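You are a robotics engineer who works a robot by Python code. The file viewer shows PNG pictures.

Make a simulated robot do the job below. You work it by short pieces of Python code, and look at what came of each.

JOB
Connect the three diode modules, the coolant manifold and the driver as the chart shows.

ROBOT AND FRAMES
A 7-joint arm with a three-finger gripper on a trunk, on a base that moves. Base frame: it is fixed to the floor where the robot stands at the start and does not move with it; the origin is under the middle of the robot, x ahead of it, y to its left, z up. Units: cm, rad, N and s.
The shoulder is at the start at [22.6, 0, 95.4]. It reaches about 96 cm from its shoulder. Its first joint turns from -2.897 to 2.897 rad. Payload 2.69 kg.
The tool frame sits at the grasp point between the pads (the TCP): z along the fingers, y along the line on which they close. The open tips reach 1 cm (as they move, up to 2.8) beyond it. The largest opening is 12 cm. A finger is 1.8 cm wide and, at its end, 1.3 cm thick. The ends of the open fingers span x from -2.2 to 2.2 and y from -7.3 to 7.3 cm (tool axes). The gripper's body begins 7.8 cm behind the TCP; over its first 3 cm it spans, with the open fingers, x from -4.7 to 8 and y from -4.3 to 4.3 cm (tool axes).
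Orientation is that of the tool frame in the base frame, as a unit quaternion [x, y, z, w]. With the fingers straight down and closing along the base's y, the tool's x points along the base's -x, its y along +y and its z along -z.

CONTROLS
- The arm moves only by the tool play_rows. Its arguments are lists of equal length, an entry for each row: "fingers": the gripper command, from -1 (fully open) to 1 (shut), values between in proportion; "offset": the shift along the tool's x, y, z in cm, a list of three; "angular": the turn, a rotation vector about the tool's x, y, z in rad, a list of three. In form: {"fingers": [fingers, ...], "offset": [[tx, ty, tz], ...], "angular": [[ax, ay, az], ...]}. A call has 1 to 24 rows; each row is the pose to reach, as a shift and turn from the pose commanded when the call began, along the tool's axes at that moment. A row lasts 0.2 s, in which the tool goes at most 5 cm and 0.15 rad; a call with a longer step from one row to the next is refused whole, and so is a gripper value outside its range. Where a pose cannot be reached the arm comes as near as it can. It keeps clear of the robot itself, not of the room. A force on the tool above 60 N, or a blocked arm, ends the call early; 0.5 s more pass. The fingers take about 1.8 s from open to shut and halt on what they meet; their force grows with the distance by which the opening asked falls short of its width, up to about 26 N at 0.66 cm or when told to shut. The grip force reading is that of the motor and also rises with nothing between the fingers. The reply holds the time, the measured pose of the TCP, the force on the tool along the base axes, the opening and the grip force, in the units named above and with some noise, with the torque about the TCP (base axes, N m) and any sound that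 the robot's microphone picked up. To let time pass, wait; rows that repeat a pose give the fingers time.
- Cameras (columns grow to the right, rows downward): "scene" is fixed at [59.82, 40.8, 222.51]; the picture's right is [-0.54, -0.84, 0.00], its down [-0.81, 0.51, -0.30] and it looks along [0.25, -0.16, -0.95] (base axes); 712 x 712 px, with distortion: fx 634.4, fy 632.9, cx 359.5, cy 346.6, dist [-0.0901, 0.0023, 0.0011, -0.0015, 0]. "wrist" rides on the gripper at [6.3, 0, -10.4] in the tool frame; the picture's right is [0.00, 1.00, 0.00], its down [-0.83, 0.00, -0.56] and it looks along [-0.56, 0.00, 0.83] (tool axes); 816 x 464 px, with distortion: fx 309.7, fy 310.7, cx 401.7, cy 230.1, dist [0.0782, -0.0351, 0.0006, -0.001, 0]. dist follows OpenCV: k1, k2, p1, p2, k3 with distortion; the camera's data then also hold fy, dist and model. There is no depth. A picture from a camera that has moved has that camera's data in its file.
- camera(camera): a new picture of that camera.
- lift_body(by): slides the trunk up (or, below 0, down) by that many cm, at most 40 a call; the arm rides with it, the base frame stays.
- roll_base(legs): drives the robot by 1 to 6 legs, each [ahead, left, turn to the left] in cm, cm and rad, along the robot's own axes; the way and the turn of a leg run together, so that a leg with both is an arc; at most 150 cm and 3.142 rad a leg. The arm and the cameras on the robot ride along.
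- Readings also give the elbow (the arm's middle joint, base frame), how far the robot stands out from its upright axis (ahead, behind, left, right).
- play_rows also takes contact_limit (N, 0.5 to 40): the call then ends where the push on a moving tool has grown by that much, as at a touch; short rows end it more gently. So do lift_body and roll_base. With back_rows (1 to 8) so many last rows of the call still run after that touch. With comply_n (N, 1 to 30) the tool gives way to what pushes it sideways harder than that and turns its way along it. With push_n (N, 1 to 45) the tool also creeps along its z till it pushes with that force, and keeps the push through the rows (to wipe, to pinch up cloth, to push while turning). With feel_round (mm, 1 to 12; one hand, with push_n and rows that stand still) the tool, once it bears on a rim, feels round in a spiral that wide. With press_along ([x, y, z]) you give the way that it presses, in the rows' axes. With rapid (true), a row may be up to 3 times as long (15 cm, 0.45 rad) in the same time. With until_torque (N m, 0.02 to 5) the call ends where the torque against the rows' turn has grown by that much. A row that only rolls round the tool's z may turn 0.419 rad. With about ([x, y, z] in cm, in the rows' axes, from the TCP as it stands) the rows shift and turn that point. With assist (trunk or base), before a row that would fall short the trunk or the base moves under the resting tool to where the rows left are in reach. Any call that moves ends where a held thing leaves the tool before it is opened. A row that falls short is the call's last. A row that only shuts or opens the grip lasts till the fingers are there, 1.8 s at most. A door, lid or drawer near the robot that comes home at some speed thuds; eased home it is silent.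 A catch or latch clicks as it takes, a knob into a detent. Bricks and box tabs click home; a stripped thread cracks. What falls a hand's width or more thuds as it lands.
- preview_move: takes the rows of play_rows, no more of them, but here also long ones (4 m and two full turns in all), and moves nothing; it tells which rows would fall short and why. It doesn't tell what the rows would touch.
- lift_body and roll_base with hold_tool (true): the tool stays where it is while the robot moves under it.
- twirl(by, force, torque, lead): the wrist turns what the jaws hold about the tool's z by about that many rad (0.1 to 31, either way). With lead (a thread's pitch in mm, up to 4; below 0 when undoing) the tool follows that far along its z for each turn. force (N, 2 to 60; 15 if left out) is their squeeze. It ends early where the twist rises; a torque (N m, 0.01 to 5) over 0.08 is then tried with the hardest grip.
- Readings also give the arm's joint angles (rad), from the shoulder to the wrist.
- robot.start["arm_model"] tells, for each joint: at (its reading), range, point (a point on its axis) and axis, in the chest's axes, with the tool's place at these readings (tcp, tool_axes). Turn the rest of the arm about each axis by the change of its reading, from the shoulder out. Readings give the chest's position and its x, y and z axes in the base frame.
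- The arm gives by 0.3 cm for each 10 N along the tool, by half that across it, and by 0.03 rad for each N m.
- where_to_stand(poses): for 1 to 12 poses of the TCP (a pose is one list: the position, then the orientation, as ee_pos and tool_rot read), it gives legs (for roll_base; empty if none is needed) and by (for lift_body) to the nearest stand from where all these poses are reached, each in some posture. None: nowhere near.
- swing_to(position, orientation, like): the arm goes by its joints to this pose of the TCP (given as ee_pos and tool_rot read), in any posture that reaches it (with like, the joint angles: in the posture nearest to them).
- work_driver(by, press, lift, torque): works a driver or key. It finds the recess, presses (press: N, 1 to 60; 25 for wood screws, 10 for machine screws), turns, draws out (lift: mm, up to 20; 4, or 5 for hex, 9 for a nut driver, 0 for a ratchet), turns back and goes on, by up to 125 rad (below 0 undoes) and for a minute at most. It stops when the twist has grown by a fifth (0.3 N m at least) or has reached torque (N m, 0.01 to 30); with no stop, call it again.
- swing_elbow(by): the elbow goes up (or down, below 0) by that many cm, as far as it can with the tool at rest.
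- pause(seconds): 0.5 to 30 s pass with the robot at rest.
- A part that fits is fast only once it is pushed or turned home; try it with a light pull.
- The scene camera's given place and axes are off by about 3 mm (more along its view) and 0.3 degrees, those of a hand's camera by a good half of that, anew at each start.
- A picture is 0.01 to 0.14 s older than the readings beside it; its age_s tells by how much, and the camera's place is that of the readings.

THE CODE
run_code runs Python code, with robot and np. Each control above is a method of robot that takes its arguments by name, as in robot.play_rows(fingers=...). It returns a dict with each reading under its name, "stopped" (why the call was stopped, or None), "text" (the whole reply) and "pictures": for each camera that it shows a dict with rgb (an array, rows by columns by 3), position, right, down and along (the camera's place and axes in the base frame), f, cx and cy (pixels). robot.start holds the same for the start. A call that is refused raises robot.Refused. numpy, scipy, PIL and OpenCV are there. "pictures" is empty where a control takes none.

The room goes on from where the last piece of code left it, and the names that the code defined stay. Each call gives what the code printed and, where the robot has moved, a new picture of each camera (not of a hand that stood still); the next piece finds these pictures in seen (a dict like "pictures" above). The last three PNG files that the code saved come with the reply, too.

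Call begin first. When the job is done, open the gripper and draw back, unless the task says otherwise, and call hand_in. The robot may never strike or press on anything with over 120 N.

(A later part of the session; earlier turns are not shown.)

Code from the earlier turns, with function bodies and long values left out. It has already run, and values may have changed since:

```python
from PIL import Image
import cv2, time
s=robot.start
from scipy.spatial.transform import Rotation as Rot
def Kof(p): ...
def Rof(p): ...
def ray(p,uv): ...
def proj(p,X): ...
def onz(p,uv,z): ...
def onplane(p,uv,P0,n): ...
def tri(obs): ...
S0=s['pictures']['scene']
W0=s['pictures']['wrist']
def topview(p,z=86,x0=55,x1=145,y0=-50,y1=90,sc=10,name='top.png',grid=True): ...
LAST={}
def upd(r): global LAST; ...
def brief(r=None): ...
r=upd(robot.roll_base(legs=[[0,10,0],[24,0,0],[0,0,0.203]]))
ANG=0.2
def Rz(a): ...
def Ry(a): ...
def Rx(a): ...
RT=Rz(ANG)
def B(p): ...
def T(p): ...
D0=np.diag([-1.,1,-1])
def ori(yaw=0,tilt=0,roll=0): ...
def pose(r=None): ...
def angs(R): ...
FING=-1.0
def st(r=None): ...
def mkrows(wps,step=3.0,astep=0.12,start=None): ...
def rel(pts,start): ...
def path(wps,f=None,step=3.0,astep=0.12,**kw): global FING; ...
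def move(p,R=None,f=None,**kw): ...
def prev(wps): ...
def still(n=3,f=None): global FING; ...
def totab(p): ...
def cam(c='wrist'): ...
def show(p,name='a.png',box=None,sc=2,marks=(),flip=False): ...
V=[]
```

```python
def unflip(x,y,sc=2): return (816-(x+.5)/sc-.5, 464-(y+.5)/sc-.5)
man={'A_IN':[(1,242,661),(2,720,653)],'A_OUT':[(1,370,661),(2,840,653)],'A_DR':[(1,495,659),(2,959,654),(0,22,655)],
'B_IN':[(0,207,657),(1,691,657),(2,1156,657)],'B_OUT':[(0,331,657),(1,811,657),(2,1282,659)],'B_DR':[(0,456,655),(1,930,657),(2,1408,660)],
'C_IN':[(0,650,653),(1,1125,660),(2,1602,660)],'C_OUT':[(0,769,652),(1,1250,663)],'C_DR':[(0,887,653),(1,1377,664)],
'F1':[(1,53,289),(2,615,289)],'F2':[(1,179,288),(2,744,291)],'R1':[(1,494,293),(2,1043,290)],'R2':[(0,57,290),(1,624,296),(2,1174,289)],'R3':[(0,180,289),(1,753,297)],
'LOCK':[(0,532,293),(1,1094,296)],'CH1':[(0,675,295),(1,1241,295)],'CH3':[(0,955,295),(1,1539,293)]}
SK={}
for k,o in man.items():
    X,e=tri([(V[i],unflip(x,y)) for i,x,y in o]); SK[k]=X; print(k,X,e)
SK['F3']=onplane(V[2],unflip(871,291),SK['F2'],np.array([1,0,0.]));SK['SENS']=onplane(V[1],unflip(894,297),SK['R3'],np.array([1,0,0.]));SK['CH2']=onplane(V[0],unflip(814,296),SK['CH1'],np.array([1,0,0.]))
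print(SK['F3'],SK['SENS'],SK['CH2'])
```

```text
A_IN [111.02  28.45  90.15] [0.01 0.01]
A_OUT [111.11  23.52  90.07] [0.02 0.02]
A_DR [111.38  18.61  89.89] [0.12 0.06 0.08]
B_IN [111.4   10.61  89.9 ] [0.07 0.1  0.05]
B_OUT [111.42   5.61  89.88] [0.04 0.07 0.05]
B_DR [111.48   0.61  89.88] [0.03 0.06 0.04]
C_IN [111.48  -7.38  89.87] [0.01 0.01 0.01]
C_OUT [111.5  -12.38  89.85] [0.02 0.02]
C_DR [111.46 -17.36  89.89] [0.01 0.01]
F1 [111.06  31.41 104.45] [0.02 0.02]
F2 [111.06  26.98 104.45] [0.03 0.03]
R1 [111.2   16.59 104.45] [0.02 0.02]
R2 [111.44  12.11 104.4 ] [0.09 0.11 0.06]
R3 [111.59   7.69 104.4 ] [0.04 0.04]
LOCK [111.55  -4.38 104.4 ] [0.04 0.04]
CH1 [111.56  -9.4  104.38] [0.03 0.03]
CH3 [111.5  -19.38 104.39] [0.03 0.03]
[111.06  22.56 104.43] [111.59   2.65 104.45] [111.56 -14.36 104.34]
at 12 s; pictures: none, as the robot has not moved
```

```python
from scipy.optimize import least_squares
from scipy.ndimage import map_coordinates, gaussian_filter
def camrec():
    r=robot.camera(camera='wrist'); p=totab(r['pictures']['wrist'])
    if 'ee_pos' in r: p['tool']=pose(r)
    return p
r=robot.camera(camera='wrist'); print([k for k in r])
def fastproj(p,X):
    c=(np.asarray(X,float)-p['position'])@Rof(p)
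    x=c[...,0]/c[...,2];y=c[...,1]/c[...,2];k1,k2,p1,p2,k3=p['dist'];r2=x*x+y*y
    f=1+k1*r2+k2*r2*r2
    return np.stack([p['f']*(x*f+2*p1*x*y+p2*(r2+2*x*x))+p['cx'],p['fy']*(y*f+p1*(r2+2*y*y)+2*p2*x*y)+p['cy']],-1)
def sample(p,uv):
    im=p['rgb'].astype('f4')
    return np.stack([map_coordinates(im[...,c],[uv[...,1],uv[...,0]],order=1,mode='nearest') for c in range(3)],-1)
def ring(p,X,rlo=0.8,rhi=1.7):
    X=np.array(X,float); c=(X-p['position'])@Rof(p)
    if c[2]<1 or np.hypot(c[0],c[1])/c[2]>1.45: return None
    uv=fastproj(p,X)
    if not(20<uv[0]<796 and 15<uv[1]<375): return None
    th=np.linspace(0,2*np.pi,48,endpoint=False); rr=np.arange(rlo,rhi,0.02)
    for it in range(3):
        P=X+np.stack([0*np.outer(th,rr),np.outer(np.cos(th),rr),np.outer(np.sin(th),rr)],-1)
        g=sample(p,fastproj(p,P)).sum(-1) if False else sample(p,fastproj(p,P))
        g=np.linalg.norm(np.gradient(gaussian_filter(g,(0,2,0)),axis=1),axis=-1)
        re=[]
        for row in g:
            i=np.argmax(row); lo,hi=max(i-5,0),min(i+6,len(rr)); w=row[lo:hi]**2; re.append((rr[lo:hi]*w).sum()/(w.sum()+1e-9))
        re=np.array(re); pts=np.stack([re*np.cos(th),re*np.sin(th)],1)
        f=least_squares(lambda a:np.linalg.norm(pts-a[:2],axis=1)-a[2],[0,0,1.2],loss='cauchy',f_scale=0.03)
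        X=X+np.array([0,f.x[0],f.x[1]])
    inl=np.mean(np.abs(f.fun)<0.06)
    return X,f.x[2],inl
CV=list(V)
for pp,R in [((104,20,95),ori(0,25)),((104,5,95),ori(0,25)),((104,-12,95),ori(0,25)),((101,-10,101),ori(25,35)),((101,2,101),ori(-25,35)),((101,15,104),ori(0,35,20)),((101,20,104),ori(0,35,-20)),((104,25,109),ori(0,15)),((104,8,109),ori(0,15)),((104,-10,109),ori(0,15)),((90,5,103),ori(0,35))]:
    move(pp,R); still(2); CV.append(camrec())
st()
for i,p in enumerate(CV):
    o=[]
    for k,X in SK.items():
        q=ring(p,X)
        if q and q[2]>0.9: o.append(f'{k}:{q[1]:.2f}')
    print(i,' '.join(o))
```

```text
['stopped', 'text', 'taken', 'pictures']
t 35.0 uvz [ 89.98   4.99 103.08] yaw,tilt,roll [ 0.12 34.98  0.08] F [-1.   -0.92  0.6 ] open 12.01 gf 0.0 
   j [1.237, 1.759, -1.012, 2.356, 1.538, -1.583, 1.166] elb [ 62.75 -26.86 112.18] stop: None
   >> ['mean force: [-0.2, 0.2, -0.14]', "joints allow a turn about the tool's z of: [1.745, -4.014]"]
0 B_IN:1.18 B_OUT:1.18 B_DR:1.19 C_IN:1.19 C_OUT:1.19 C_DR:1.19 R2:1.19 LOCK:1.19 CH1:1.19 CH3:1.19 CH2:1.20
1 A_IN:1.18 A_OUT:1.18 A_DR:1.20 B_IN:1.19 B_OUT:1.19 B_DR:1.20 C_IN:1.20 C_OUT:1.19 C_DR:1.19 F1:1.18 R2:1.20 R3:1.20 LOCK:1.20 CH1:1.21 CH3:1.20 SENS:1.19
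2 A_IN:1.17 A_OUT:1.17 A_DR:1.19 B_IN:1.18 B_OUT:1.19 B_DR:1.19 F1:1.18 F2:1.18 R1:1.18 R2:1.19 F3:1.18
3 A_OUT:1.16 A_DR:1.18 B_DR:1.18
4 A_IN:1.18 B_IN:1.19 B_OUT:1.19 B_DR:1.20 C_OUT:1.20 C_DR:1.20
5 C_IN:1.19 C_OUT:1.19 C_DR:1.19
6 B_IN:1.17 B_OUT:1.17 B_DR:1.17 C_IN:1.17 C_OUT:1.18 C_DR:1.18 R2:1.17 R3:1.18 LOCK:1.18 CH1:1.19 SENS:1.18 CH2:1.19
7 A_DR:1.19 B_IN:1.18 B_OUT:1.18 B_DR:1.18 C_IN:1.18 C_OUT:1.17 C_DR:1.18 LOCK:1.19 CH1:1.19 CH3:1.19 SENS:1.18 CH2:1.19
8 A_IN:1.17 A_OUT:1.17 A_DR:1.18 B_IN:1.18 B_OUT:1.18 B_DR:1.18 C_IN:1.18 R1:1.17 R2:1.19 R3:1.20 F3:1.17 SENS:1.19
9 A_OUT:1.17 A_DR:1.19 B_IN:1.18 B_OUT:1.18 B_DR:1.19 C_IN:1.19 C_OUT:1.19 F1:1.18 F2:1.18 R1:1.18 R2:1.19 LOCK:1.19 CH1:1.20 F3:1.18
10 A_OUT:1.16 A_DR:1.18 B_IN:1.17 B_OUT:1.18 B_DR:1.19 C_IN:1.18 F1:1.17 F2:1.17 R1:1.17 F3:1.16 SENS:1.18
11 A_DR:1.18 B_IN:1.17 B_OUT:1.18 B_DR:1.18 C_IN:1.18 C_OUT:1.19 C_DR:1.19 R2:1.19 R3:1.20 SENS:1.18 CH2:1.19
12 A_DR:1.19 B_IN:1.18 B_OUT:1.18 B_DR:1.19 C_IN:1.19 C_OUT:1.19 C_DR:1.19 LOCK:1.19 CH1:1.20 CH3:1.19 CH2:1.19
13 A_DR:1.18 B_IN:1.17 B_OUT:1.17 B_DR:1.18 C_IN:1.18 C_OUT:1.17 R1:1.18 R2:1.18 R3:1.18 LOCK:1.17 CH1:1.19 SENS:1.16 CH2:1.19
at 35 s; pictures: scene, wrist
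```

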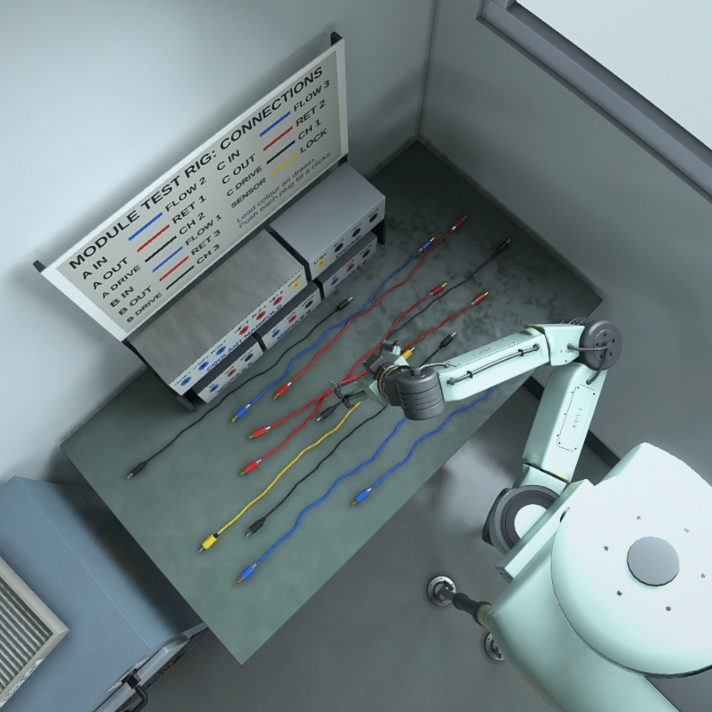

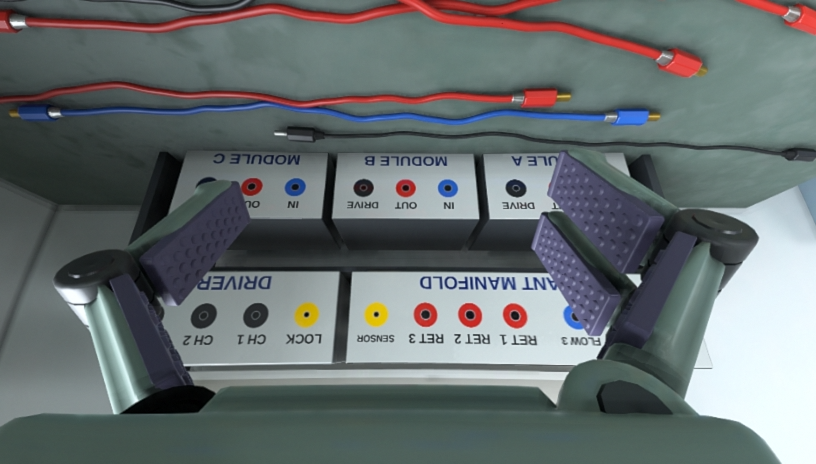

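```python
obs=[]
keys=list(SK)
for i,p in enumerate(CV):
    for k,X in SK.items():
        q=ring(p,X)
        if q and q[2]>0.9: obs.append((i,keys.index(k),fastproj(p,q[0])))
def corr(p,d):
    q=dict(p); R=Rof(p); q['position']=p['position']+R@d[:3]; R2=R@Rot.from_rotvec(d[3:6]).as_matrix()
    q['right'],q['down'],q['along']=R2[:,0],R2[:,1],R2[:,2]; return q
def res(x):
    he=x[:6]; X=x[6:6+60].reshape(20,3); pv=x[66:].reshape(-1,6)
    cs=[corr(p,he+pv[i]) for i,p in enumerate(CV)]
    r=[(fastproj(cs[i],X[j])-uv)/0.2 for i,j,uv in obs]
    return np.concatenate(r+[he[:3]/0.2,he[3:]/0.004,(pv[:,:3]/0.03).ravel(),(pv[:,3:]/0.001).ravel()])
x0=np.concatenate([np.zeros(6),np.array([SK[k] for k in keys]).ravel(),np.zeros(6*len(CV))])
f=least_squares(res,x0,x_scale='jac',loss='soft_l1')
HE=f.x[:6]; print('HE',HE[:3],np.degrees(HE[3:])); print('rms px',np.sqrt(np.mean(f.fun[:2*len(obs)]**2))*0.2)
cov=np.linalg.inv(f.jac.T@f.jac); print('sd',np.sqrt(np.diag(cov))[:3],np.degrees(np.sqrt(np.diag(cov))[3:6]))
for j,k in enumerate(keys): SK[k]=f.x[6+3*j:9+3*j].copy(); print(k,SK[k])
pv=f.x[66:].reshape(-1,6); print(pv[:,:3].std(0),np.degrees(pv[:,3:].std(0)))
```

```text
HE [0.23 0.11 0.4 ] [-0.09 -0.   -0.05]
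rms px 0.042371384554736005
sd [0.08 0.06 0.06] [0.08 0.05 0.05]
A_IN [111.87  28.83  89.94]
A_OUT [111.89  23.83  89.94]
A_DR [111.91  18.85  89.93]
B_IN [111.94  10.85  89.93]
B_OUT [111.95   5.85  89.93]
B_DR [111.97   0.85  89.93]
C_IN [111.99  -7.13  89.93]
C_OUT [112.   -12.11  89.93]
C_DR [112.01 -17.11  89.93]
F1 [111.86  31.85 104.43]
F2 [111.86  27.33 104.43]
R1 [111.89  16.85 104.43]
R2 [111.92  12.36 104.42]
R3 [111.93   7.85 104.42]
LOCK [111.97  -4.12 104.43]
CH1 [111.98  -9.12 104.43]
CH3 [112.01 -19.12 104.42]
F3 [111.87  22.85 104.43]
SENS [111.94   2.86 104.42]
CH2 [112.   -14.12 104.42]
[0.03 0.04 0.08] [0.05 0.05 0.03]
at 35 s; pictures: none, as the robot has not moved
```

```python
def cam(c='wrist'):
    r=robot.camera(camera=c); p=totab(r['pictures'][c])
    return corr(p,HE) if c=='wrist' else p
# nominal tool<-camera
_w=W0; _R0=Rot.from_quat(s['tool_rot']).as_matrix()
print(_R0.T@(np.array(_w['position'])-s['ee_pos']),_R0.T@Rof(_w))
acc=[];accR=[]
for i in range(6):
    still(1); p=cam(); t,R=pose(); acc.append(R.T@(p['position']-t)); accR.append(R.T@Rof(p))
print(np.mean(acc,0),np.std(acc,0)); print(np.mean(accR,0).round(4).tolist())
CT=np.mean(acc,0); _m=np.mean(accR,0); u_,_,vt_=np.linalg.svd(_m); CR=u_@vt_
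def toolcam(p):
    q=dict(p); q['position']=CT; q['right'],q['down'],q['along']=CR[:,0],CR[:,1],CR[:,2]; return q
move((82,-3,97),ori(0,0))
FP={}
for ff in (0.3,0.5,0.75):
    still(4,f=ff); st(); FP[ff]=cam(); show(FP[ff],f'f{ff}.png',sc=2,marks=[fastproj(toolcam(FP[ff]),[0,0,0])])
```

```text
[  6.21   0.11 -10.38] [[ 0.   -0.83 -0.56]
 [ 1.    0.    0.  ]
 [ 0.   -0.56  0.83]]
[ 5.87  0.23 -9.88] [0.   0.01 0.  ]
[[0.0082, -0.8303, -0.5573], [1.0, 0.0069, 0.0043], [0.0003, -0.5573, 0.8303]]
t 40.4 uvz [82.03 -2.88 97.12] yaw,tilt,roll [ 0.13 -0.1   0.13] F [-0.06  0.22  0.2 ] open 4.25 gf 0.1 
   j [1.403, 1.812, -1.182, 2.203, 2.002, -1.728, 0.883] elb [ 57.37 -28.45 113.44] stop: None
   >> ['mean force: [-0.03, -0.24, -0.05]', "joints allow a turn about the tool's z of: [0.873, -4.014]"]
t 41.6 uvz [82.03 -2.88 97.12] yaw,tilt,roll [ 0.13 -0.1   0.13] F [-0.61 -0.49  0.2 ] open 3.04 gf 0.2 
   j [1.403, 1.812, -1.182, 2.203, 2.002, -1.728, 0.883] elb [ 57.37 -28.45 113.44] stop: None
   >> ['mean force: [-0.08, 0.06, 0.15]', "joints allow a turn about the tool's z of: [0.873, -4.014]"]
t 43.0 uvz [82.03 -2.88 97.12] yaw,tilt,roll [ 0.13 -0.1   0.13] F [0.43 0.12 0.3 ] open 1.5 gf 0.0 
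   j [1.403, 1.812, -1.182, 2.203, 2.002, -1.728, 0.883] elb [ 57.37 -28.45 113.44] stop: None
   >> ['mean force: [-0.08, 0.14, 0.0]', "joints allow a turn about the tool's z of: [0.873, -4.014]"]
at 43 s; pictures: scene, wrist, f0.3.png, f0.5.png, f0.75.png
```

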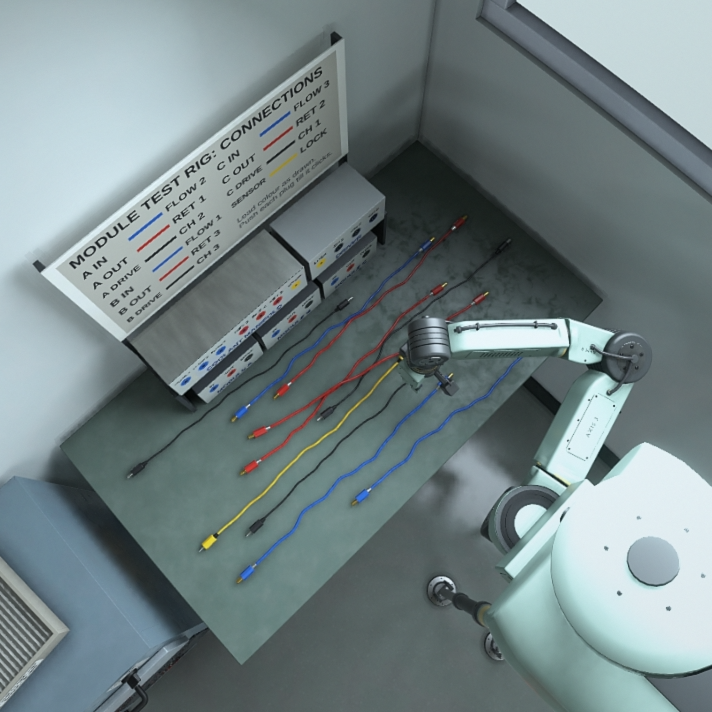

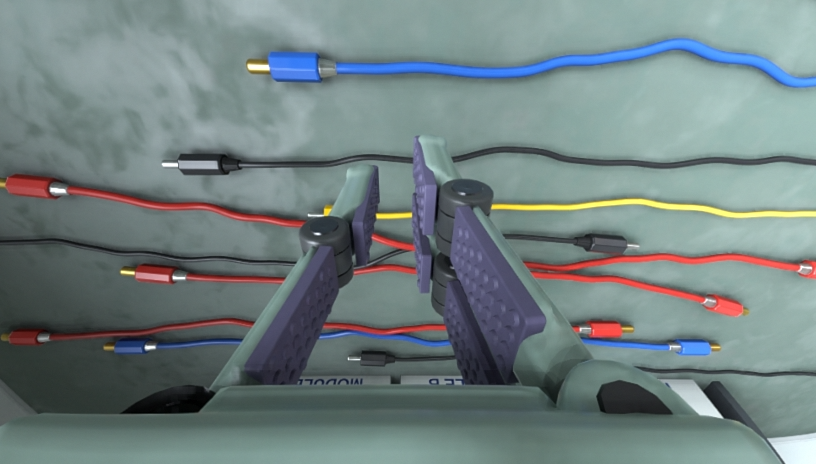

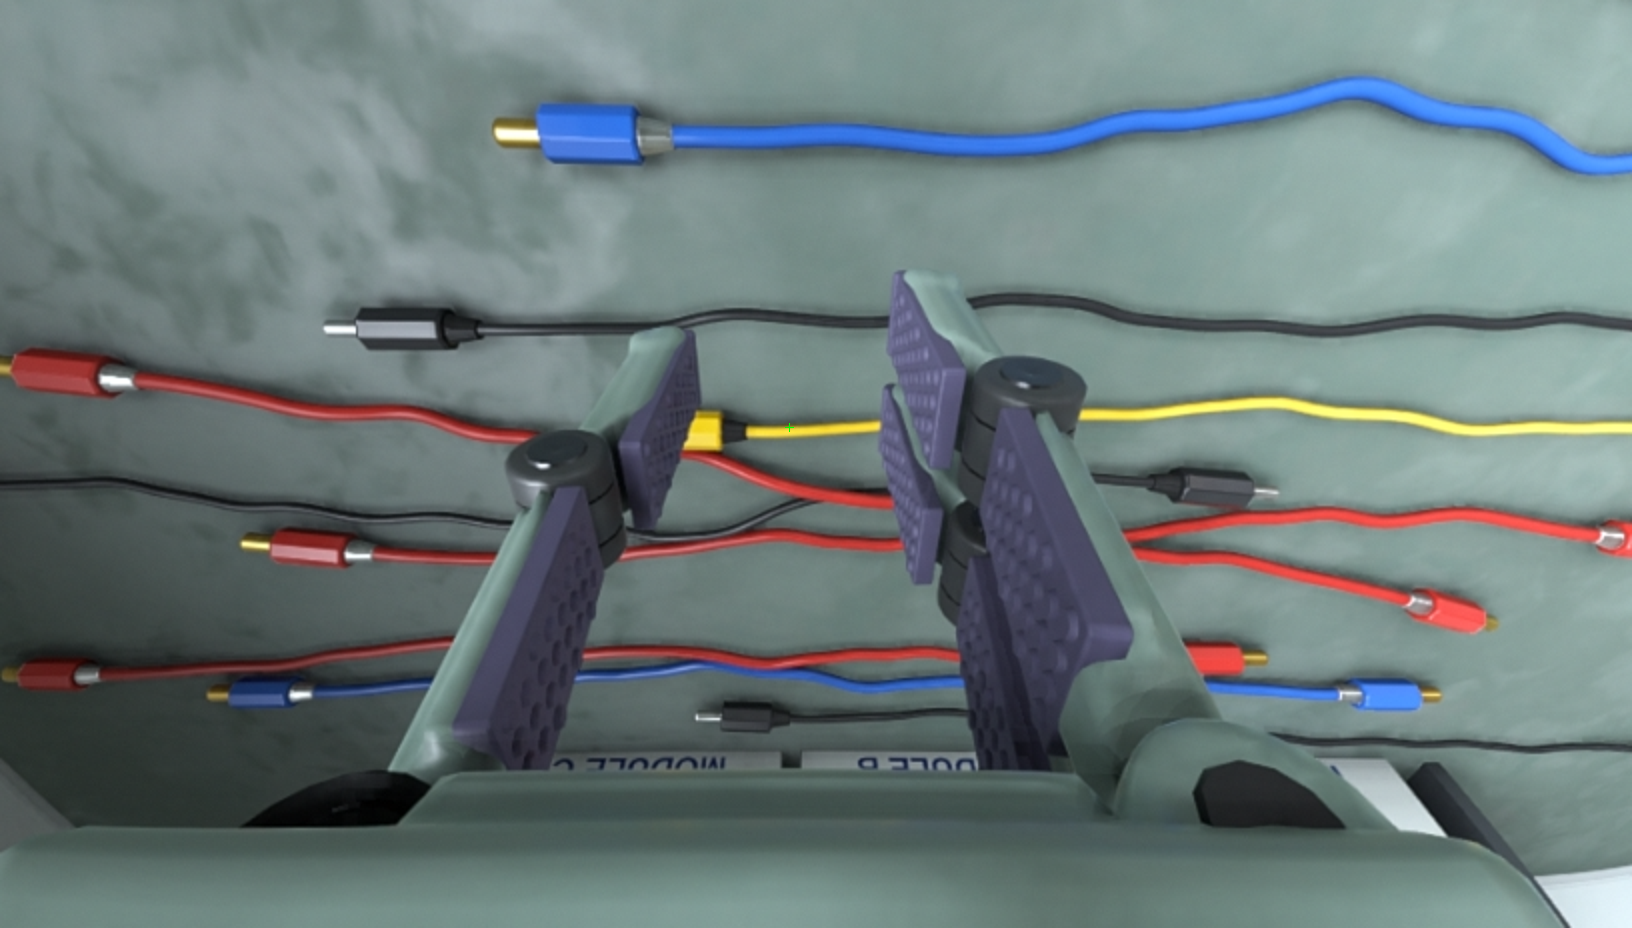

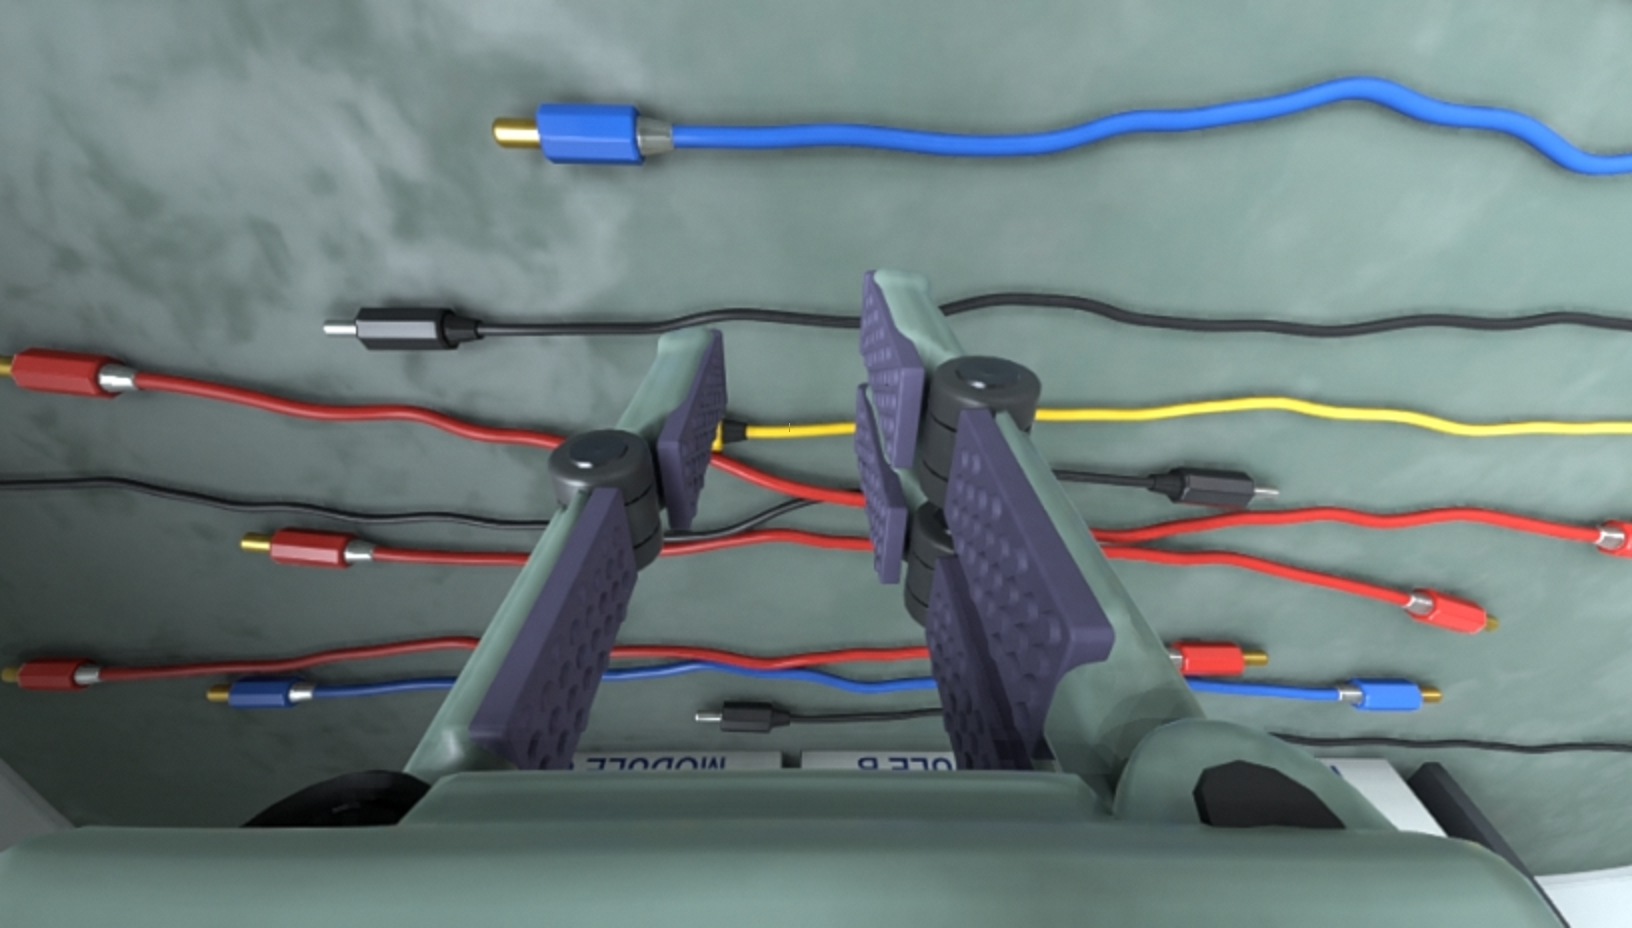

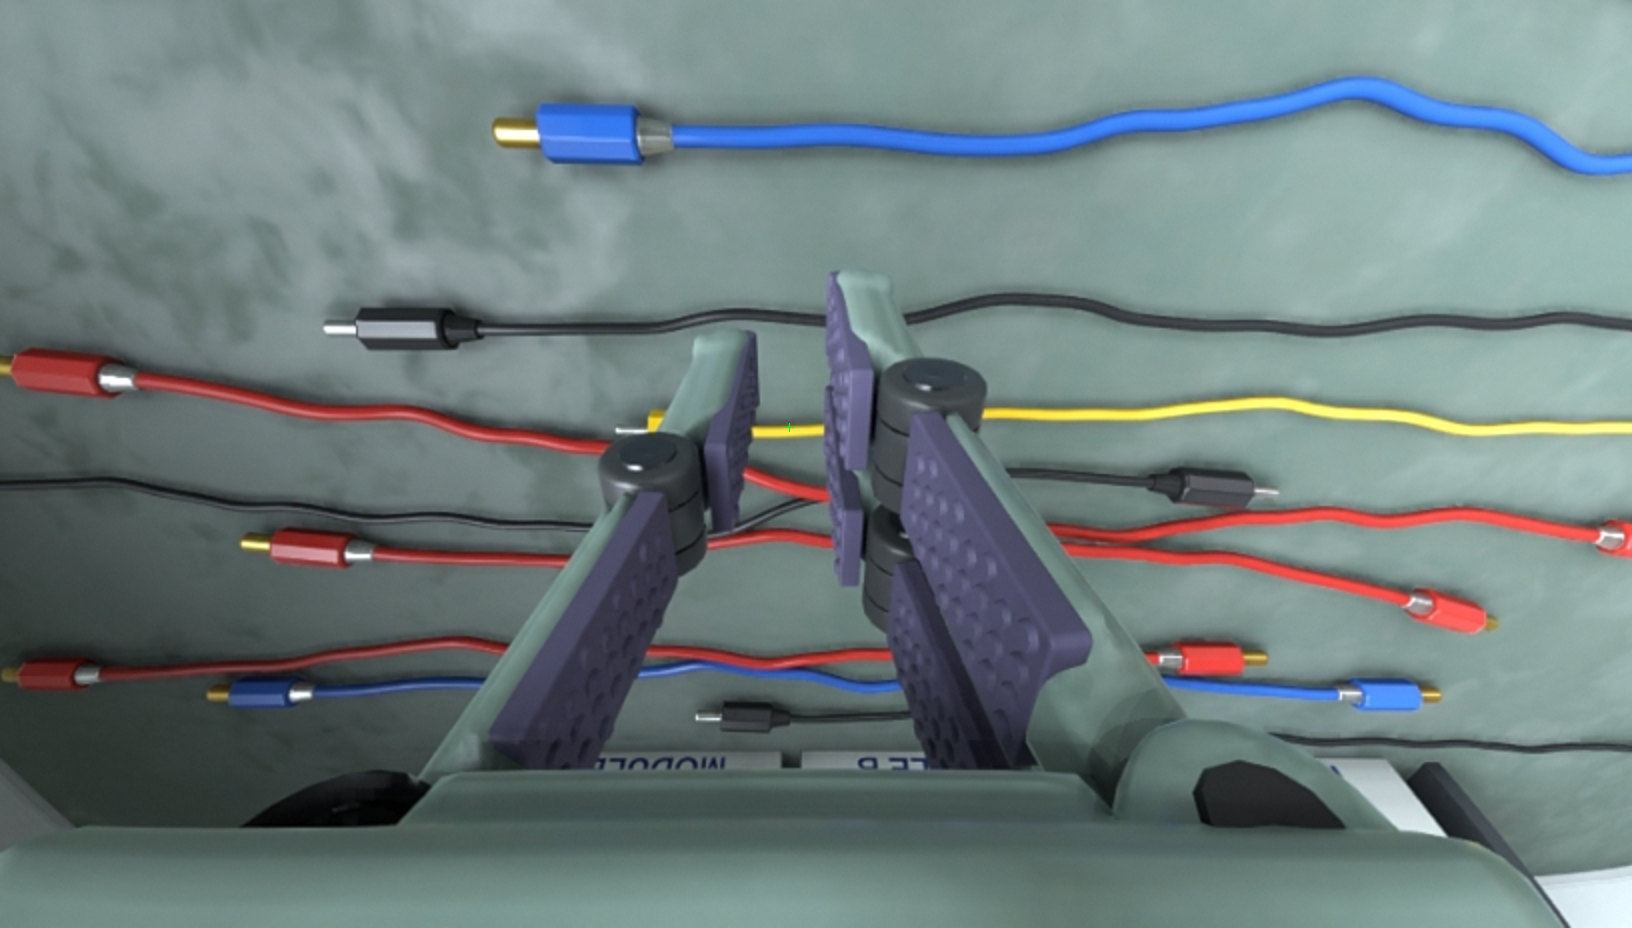

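```python
tc=toolcam(FP[0.3])
def px(x,y,sc=2,x0=0,y0=0): return (x0+(x+.5)/sc-.5,y0+(y+.5)/sc-.5)
for n,uv,y in [('th tip+',(695,332),-1),('th tip-',(701,400),-1),('th base+',(636,450),-1),('th base-',(657,525),-1),('n tip+',(892,272),1),('n tip-',(888,345),1),('n base+',(948,378),1),('n base-',(930,465),1),('f tip+',(882,390),1),('f tip-',(879,448),1),('f base+',(925,515),1),('f base-',(912,582),1)]:
    print(n,onplane(tc,px(*uv),[0,y*2.125,0],np.array([0,1.,0])))
still(3,f=0)
PV=[]
for pp,R in [((81,-8,91.5),ori(0,0)),((76,-13,91.5),ori(60,10)),((86,-14,91.5),ori(0,0))]:
    move(pp,R); still(2); PV.append(cam())
st()
for i,p in enumerate(PV): show(p,f'v{i}.png',box=(200,0,600,300),sc=3)
```

```text
th tip+ [ 0.57 -2.12  3.05]
th tip- [-1.06 -2.12  2.97]
th base+ [ 1.04 -2.12 -2.43]
th base- [-0.7  -2.12 -2.  ]
n tip+ [1.83 2.12 3.32]
n tip- [0.36 2.12 2.92]
n base+ [ 2.28  2.12 -2.58]
n base- [ 0.74  2.12 -2.32]
f tip+ [-0.9   2.12  3.22]
f tip- [-2.29  2.12  2.86]
f base+ [-0.09  2.12 -2.46]
f base- [-1.71  2.12 -2.24]
t 51.5 uvz [ 86.05 -14.08  91.68] yaw,tilt,roll [-0.32  0.25  0.21] F [-0.23  0.35 -0.7 ] open 5.98 gf 0.1 
   j [1.534, 1.848, -1.375, 2.011, 1.908, -1.618, 0.52] elb [ 53.05 -28.88 112.09] stop: None
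   >> ['mean force: [-0.1, 0.1, -0.03]', "joints allow a turn about the tool's z of: [0.873, -3.491]"]
at 52 s; pictures: scene, wrist, v0.png, v1.png, v2.png
```

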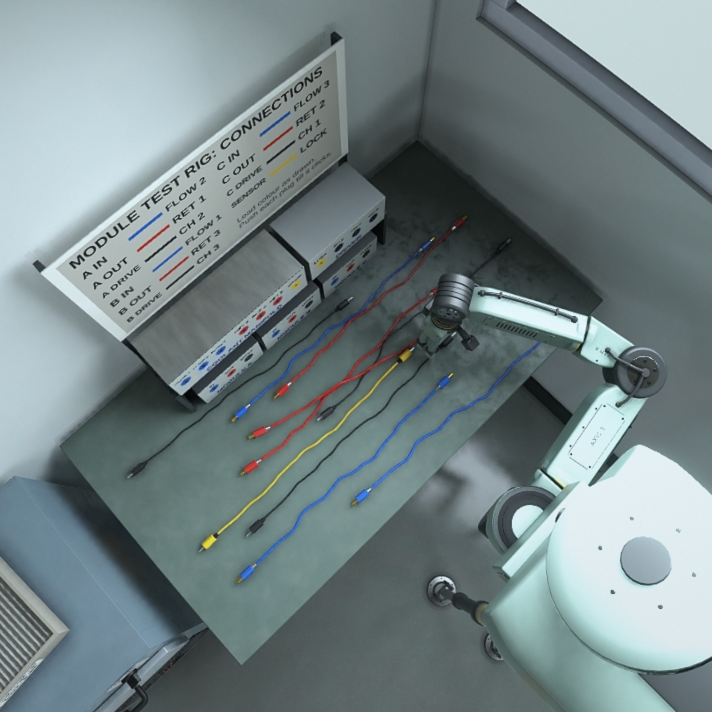

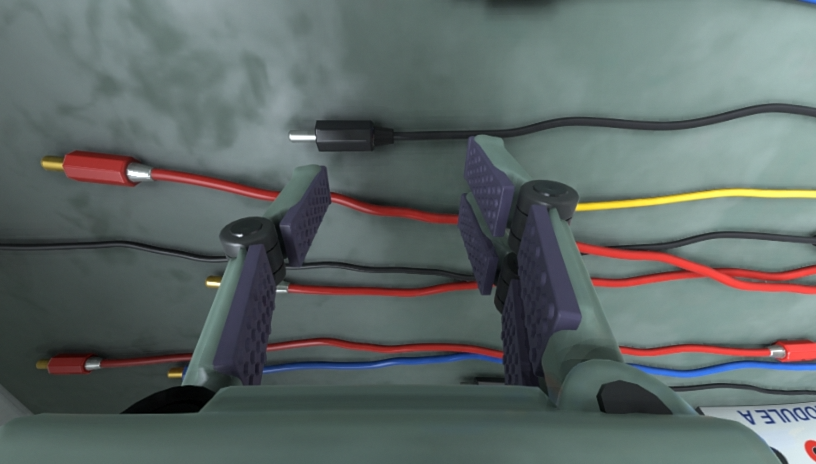

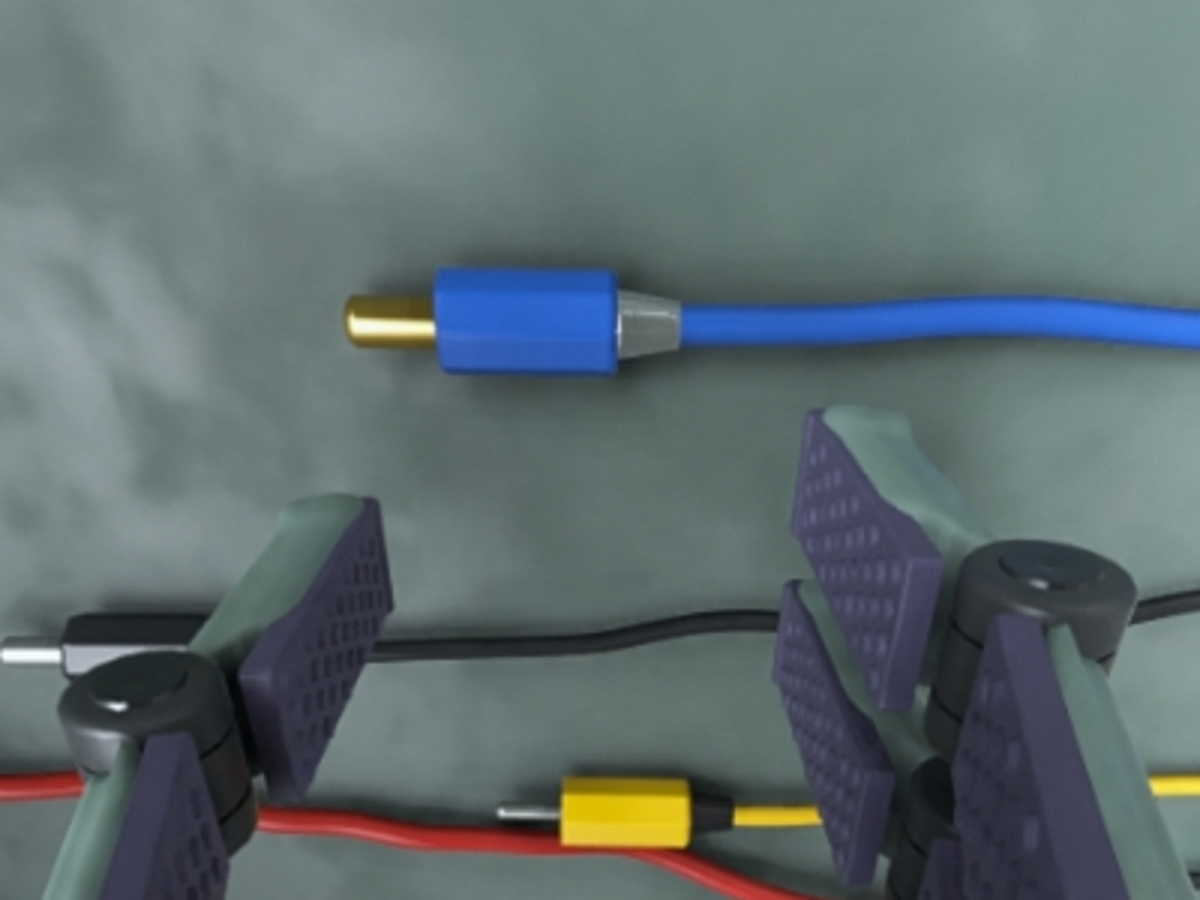

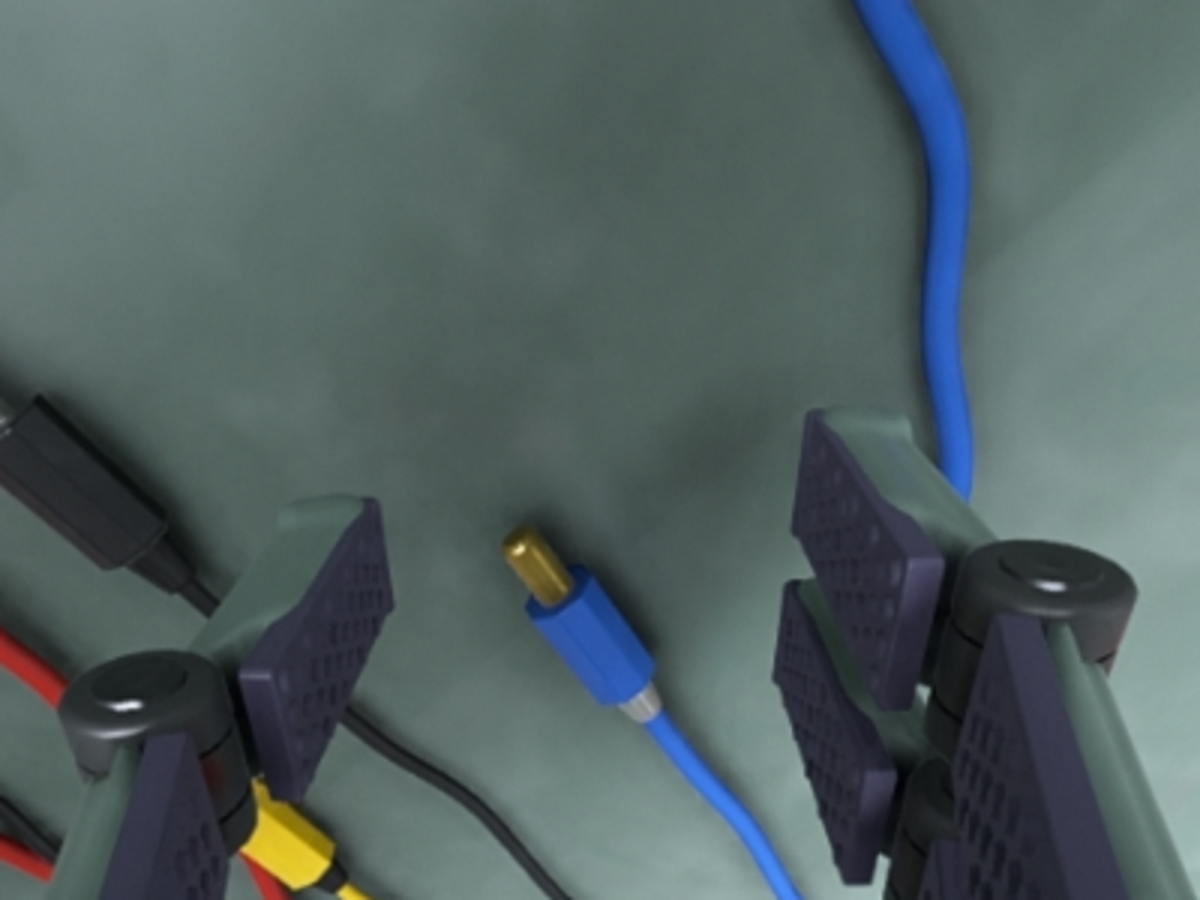

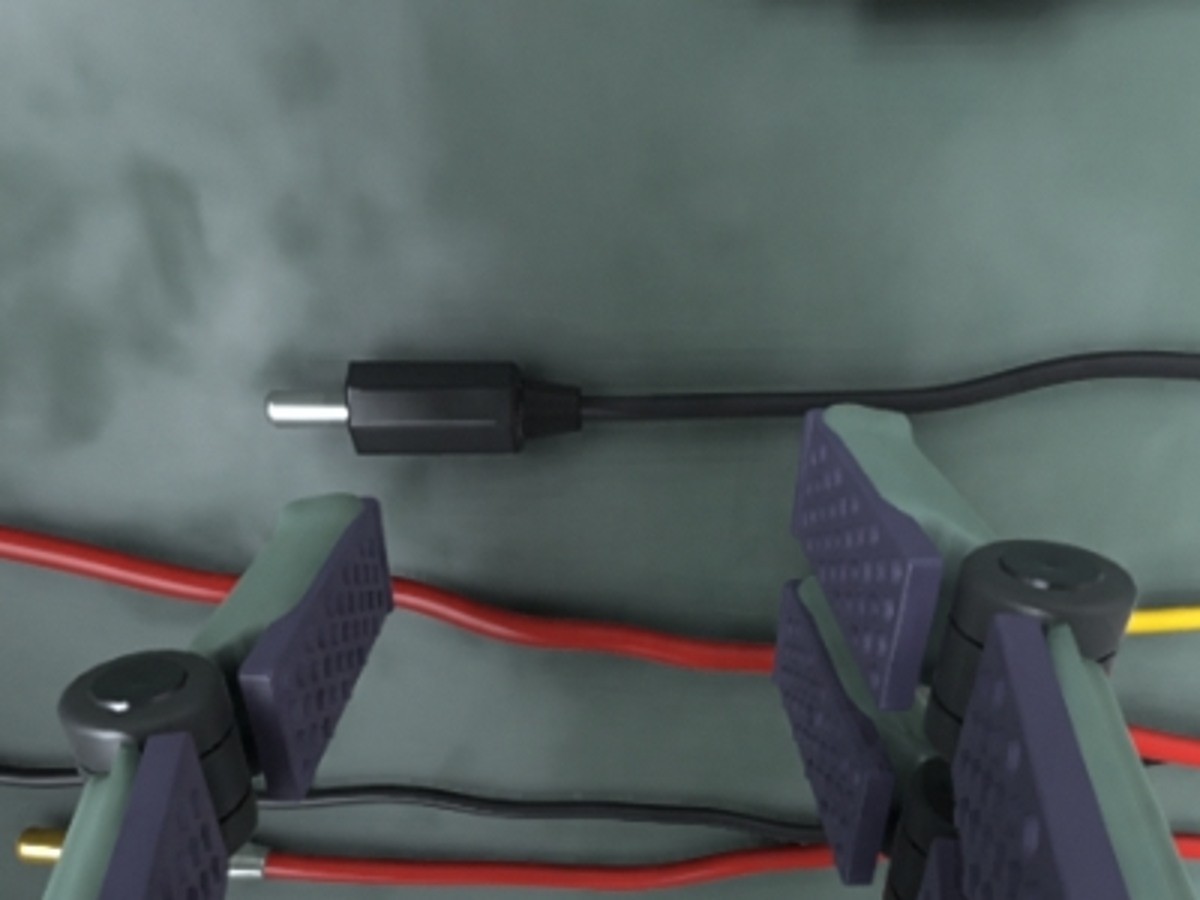

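```python
P3=lambda x,y:px(x,y,3,200,0)
print(tri([(PV[0],P3(345,320)),(PV[1],P3(518,541)),(FP[0.3],px(492,131))]))
print(tri([(PV[0],P3(682,326)),(PV[1],P3(651,713)),(FP[0.3],px(674,138))]))
for uv in [(345,320),(437,321),(618,323),(682,326),(520,268),(520,375),(390,295),(390,348),(760,306),(760,346)]: print('blue',uv,onz(PV[0],P3(*uv),85.75))
for uv in [(266,408),(350,408),(520,408),(581,408),(430,362),(430,454),(310,392),(310,425),(700,394),(700,419)]: print('blk',uv,onz(PV[2],P3(*uv),85.7))
for uv in [(497,812),(561,812),(689,813),(734,815),(620,777),(620,846),(530,803),(530,823)]: print('yel',uv,onz(PV[0],P3(*uv),85.7))
show(PV[1],'a.png',box=(350,160,440,250),sc=8)
```

```text
(array([ 78.53, -11.75,  86.11]), array([0.05, 0.03, 0.08]))
(array([78.56, -6.48, 86.02]), array([0.06, 0.07, 0.11]))
blue (345, 320) [ 78.56 -11.85  85.75]
blue (437, 321) [ 78.54 -10.4   85.75]
blue (618, 323) [78.53 -7.53 85.75]
blue (682, 326) [78.57 -6.51 85.75]
blue (520, 268) [77.76 -9.05 85.75]
blue (520, 375) [79.35 -9.13 85.75]
blue (390, 295) [ 78.18 -11.1   85.75]
blue (390, 348) [ 78.96 -11.2   85.75]
blue (760, 306) [78.27 -5.3  85.75]
blue (760, 346) [78.87 -5.23 85.75]
blk (266, 408) [ 84.97 -19.43  85.7 ]
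blk (350, 408) [ 84.95 -18.03  85.7 ]
blk (520, 408) [ 84.92 -15.18  85.7 ]
blk (581, 408) [ 84.92 -14.15  85.7 ]
blk (430, 362) [ 84.19 -16.61  85.7 ]
blk (430, 454) [ 85.73 -16.78  85.7 ]
blk (310, 392) [ 84.69 -18.65  85.7 ]
blk (310, 425) [ 85.24 -18.75  85.7 ]
blk (700, 394) [ 84.69 -12.14  85.7 ]
blk (700, 419) [ 85.11 -12.12  85.7 ]
yel (497, 812) [ 88.89 -10.07  85.7 ]
yel (561, 812) [88.88 -8.64 85.7 ]
yel (689, 813) [88.88 -5.79 85.7 ]
yel (734, 815) [88.92 -4.78 85.7 ]
yel (620, 777) [87.86 -7.34 85.7 ]
yel (620, 846) [89.89 -7.31 85.7 ]
yel (530, 803) [88.62 -9.33 85.7 ]
yel (530, 823) [89.21 -9.35 85.7 ]
at 52 s; pictures: a.png
```

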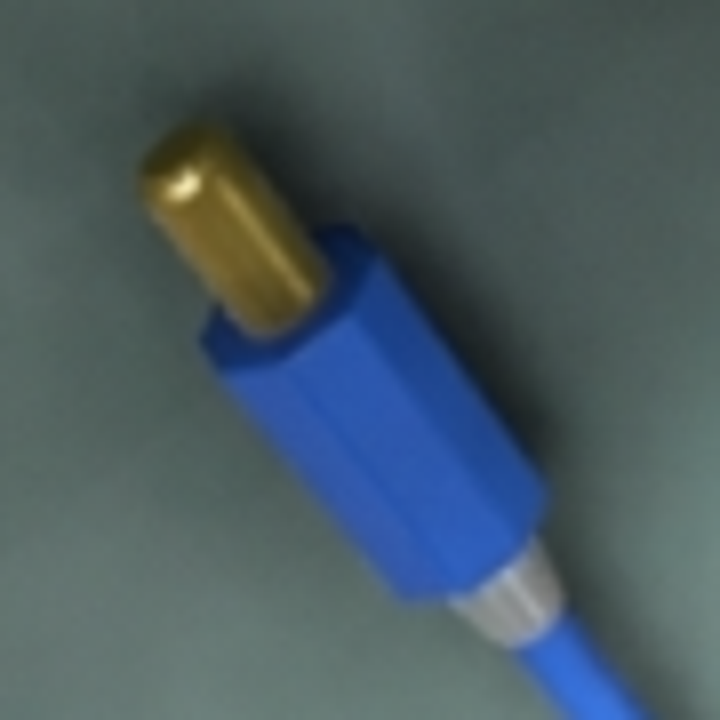

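```python
move((88,0,110),ori(0,20),f=0.75)
for sg in (90,-90):
    Rg=Rx(np.radians(sg))@ori(0,90)
    prev([((90,10,125),ori(0,70)),((90,20,140),Rg)])
```

```text
every row is in reach
every row is in reach
at 54 s; pictures: scene, wrist
```

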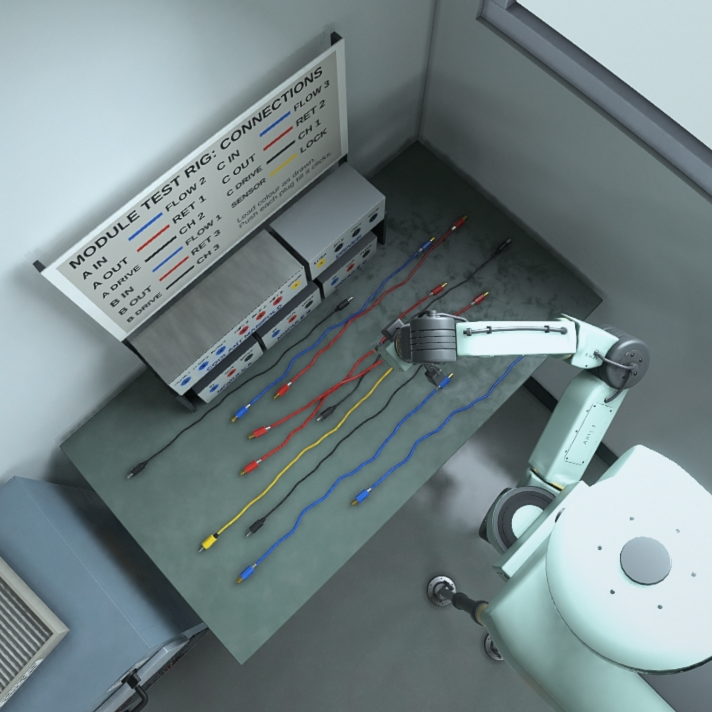

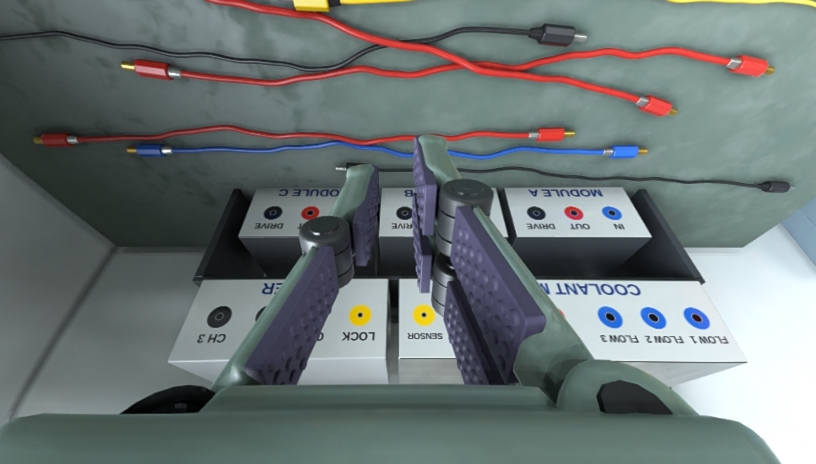

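```python
Rg=Ry(np.radians(-12))@Rx(np.radians(90))@ori(0,90)
print(Rg)
wps=[((92,10,125),ori(0,70)),((94,24,150),Rg)]
prev(wps); path(wps); still(2); st()
p=cam('scene'); t,R=pose()
sc=30
xs=np.arange(-12,14,1/sc); zs=np.arange(-30,5,1/sc)
XX,ZZ=np.meshgrid(xs,zs,indexing='ij')
Pw=t+np.stack([XX,0*XX,ZZ],-1)@R.T
o=np.ascontiguousarray(sample(p,fastproj(p,Pw)).astype('u1'))
for x in range(-12,14,2):
    cv2.putText(o,str(x),(2,int((x+12)*sc)),0,.5,(255,255,0),1)
    for z in range(-30,5,2): cv2.drawMarker(o,(int((z+30)*sc),int((x+12)*sc)),(255,255,0),cv2.MARKER_CROSS,5,1)
for z in range(-30,5,2): cv2.putText(o,str(z),(int((z+30)*sc),o.shape[0]-4),0,.5,(255,255,0),1)
Image.fromarray(o).save('a.png')
```

```text
[[-0.   -0.21  0.98]
 [ 1.    0.    0.  ]
 [-0.    0.98  0.21]]
every row is in reach
t 58.9 uvz [ 93.74  24.19 149.79] yaw,tilt,roll [ 89.91 180.    77.83] F [ 0.16 -0.24  0.9 ] open 1.52 gf 0.1 
   j [0.26, 2.025, -0.646, 1.709, 0.344, -1.735, 2.354] elb [ 78.76  -0.51 119.62] stop: None
   >> ['mean force: [-0.26, -0.14, -0.1]', "joints allow a turn about the tool's z of: [2.094, -5.411]"]
at 59 s; pictures: scene, wrist, a.png
```

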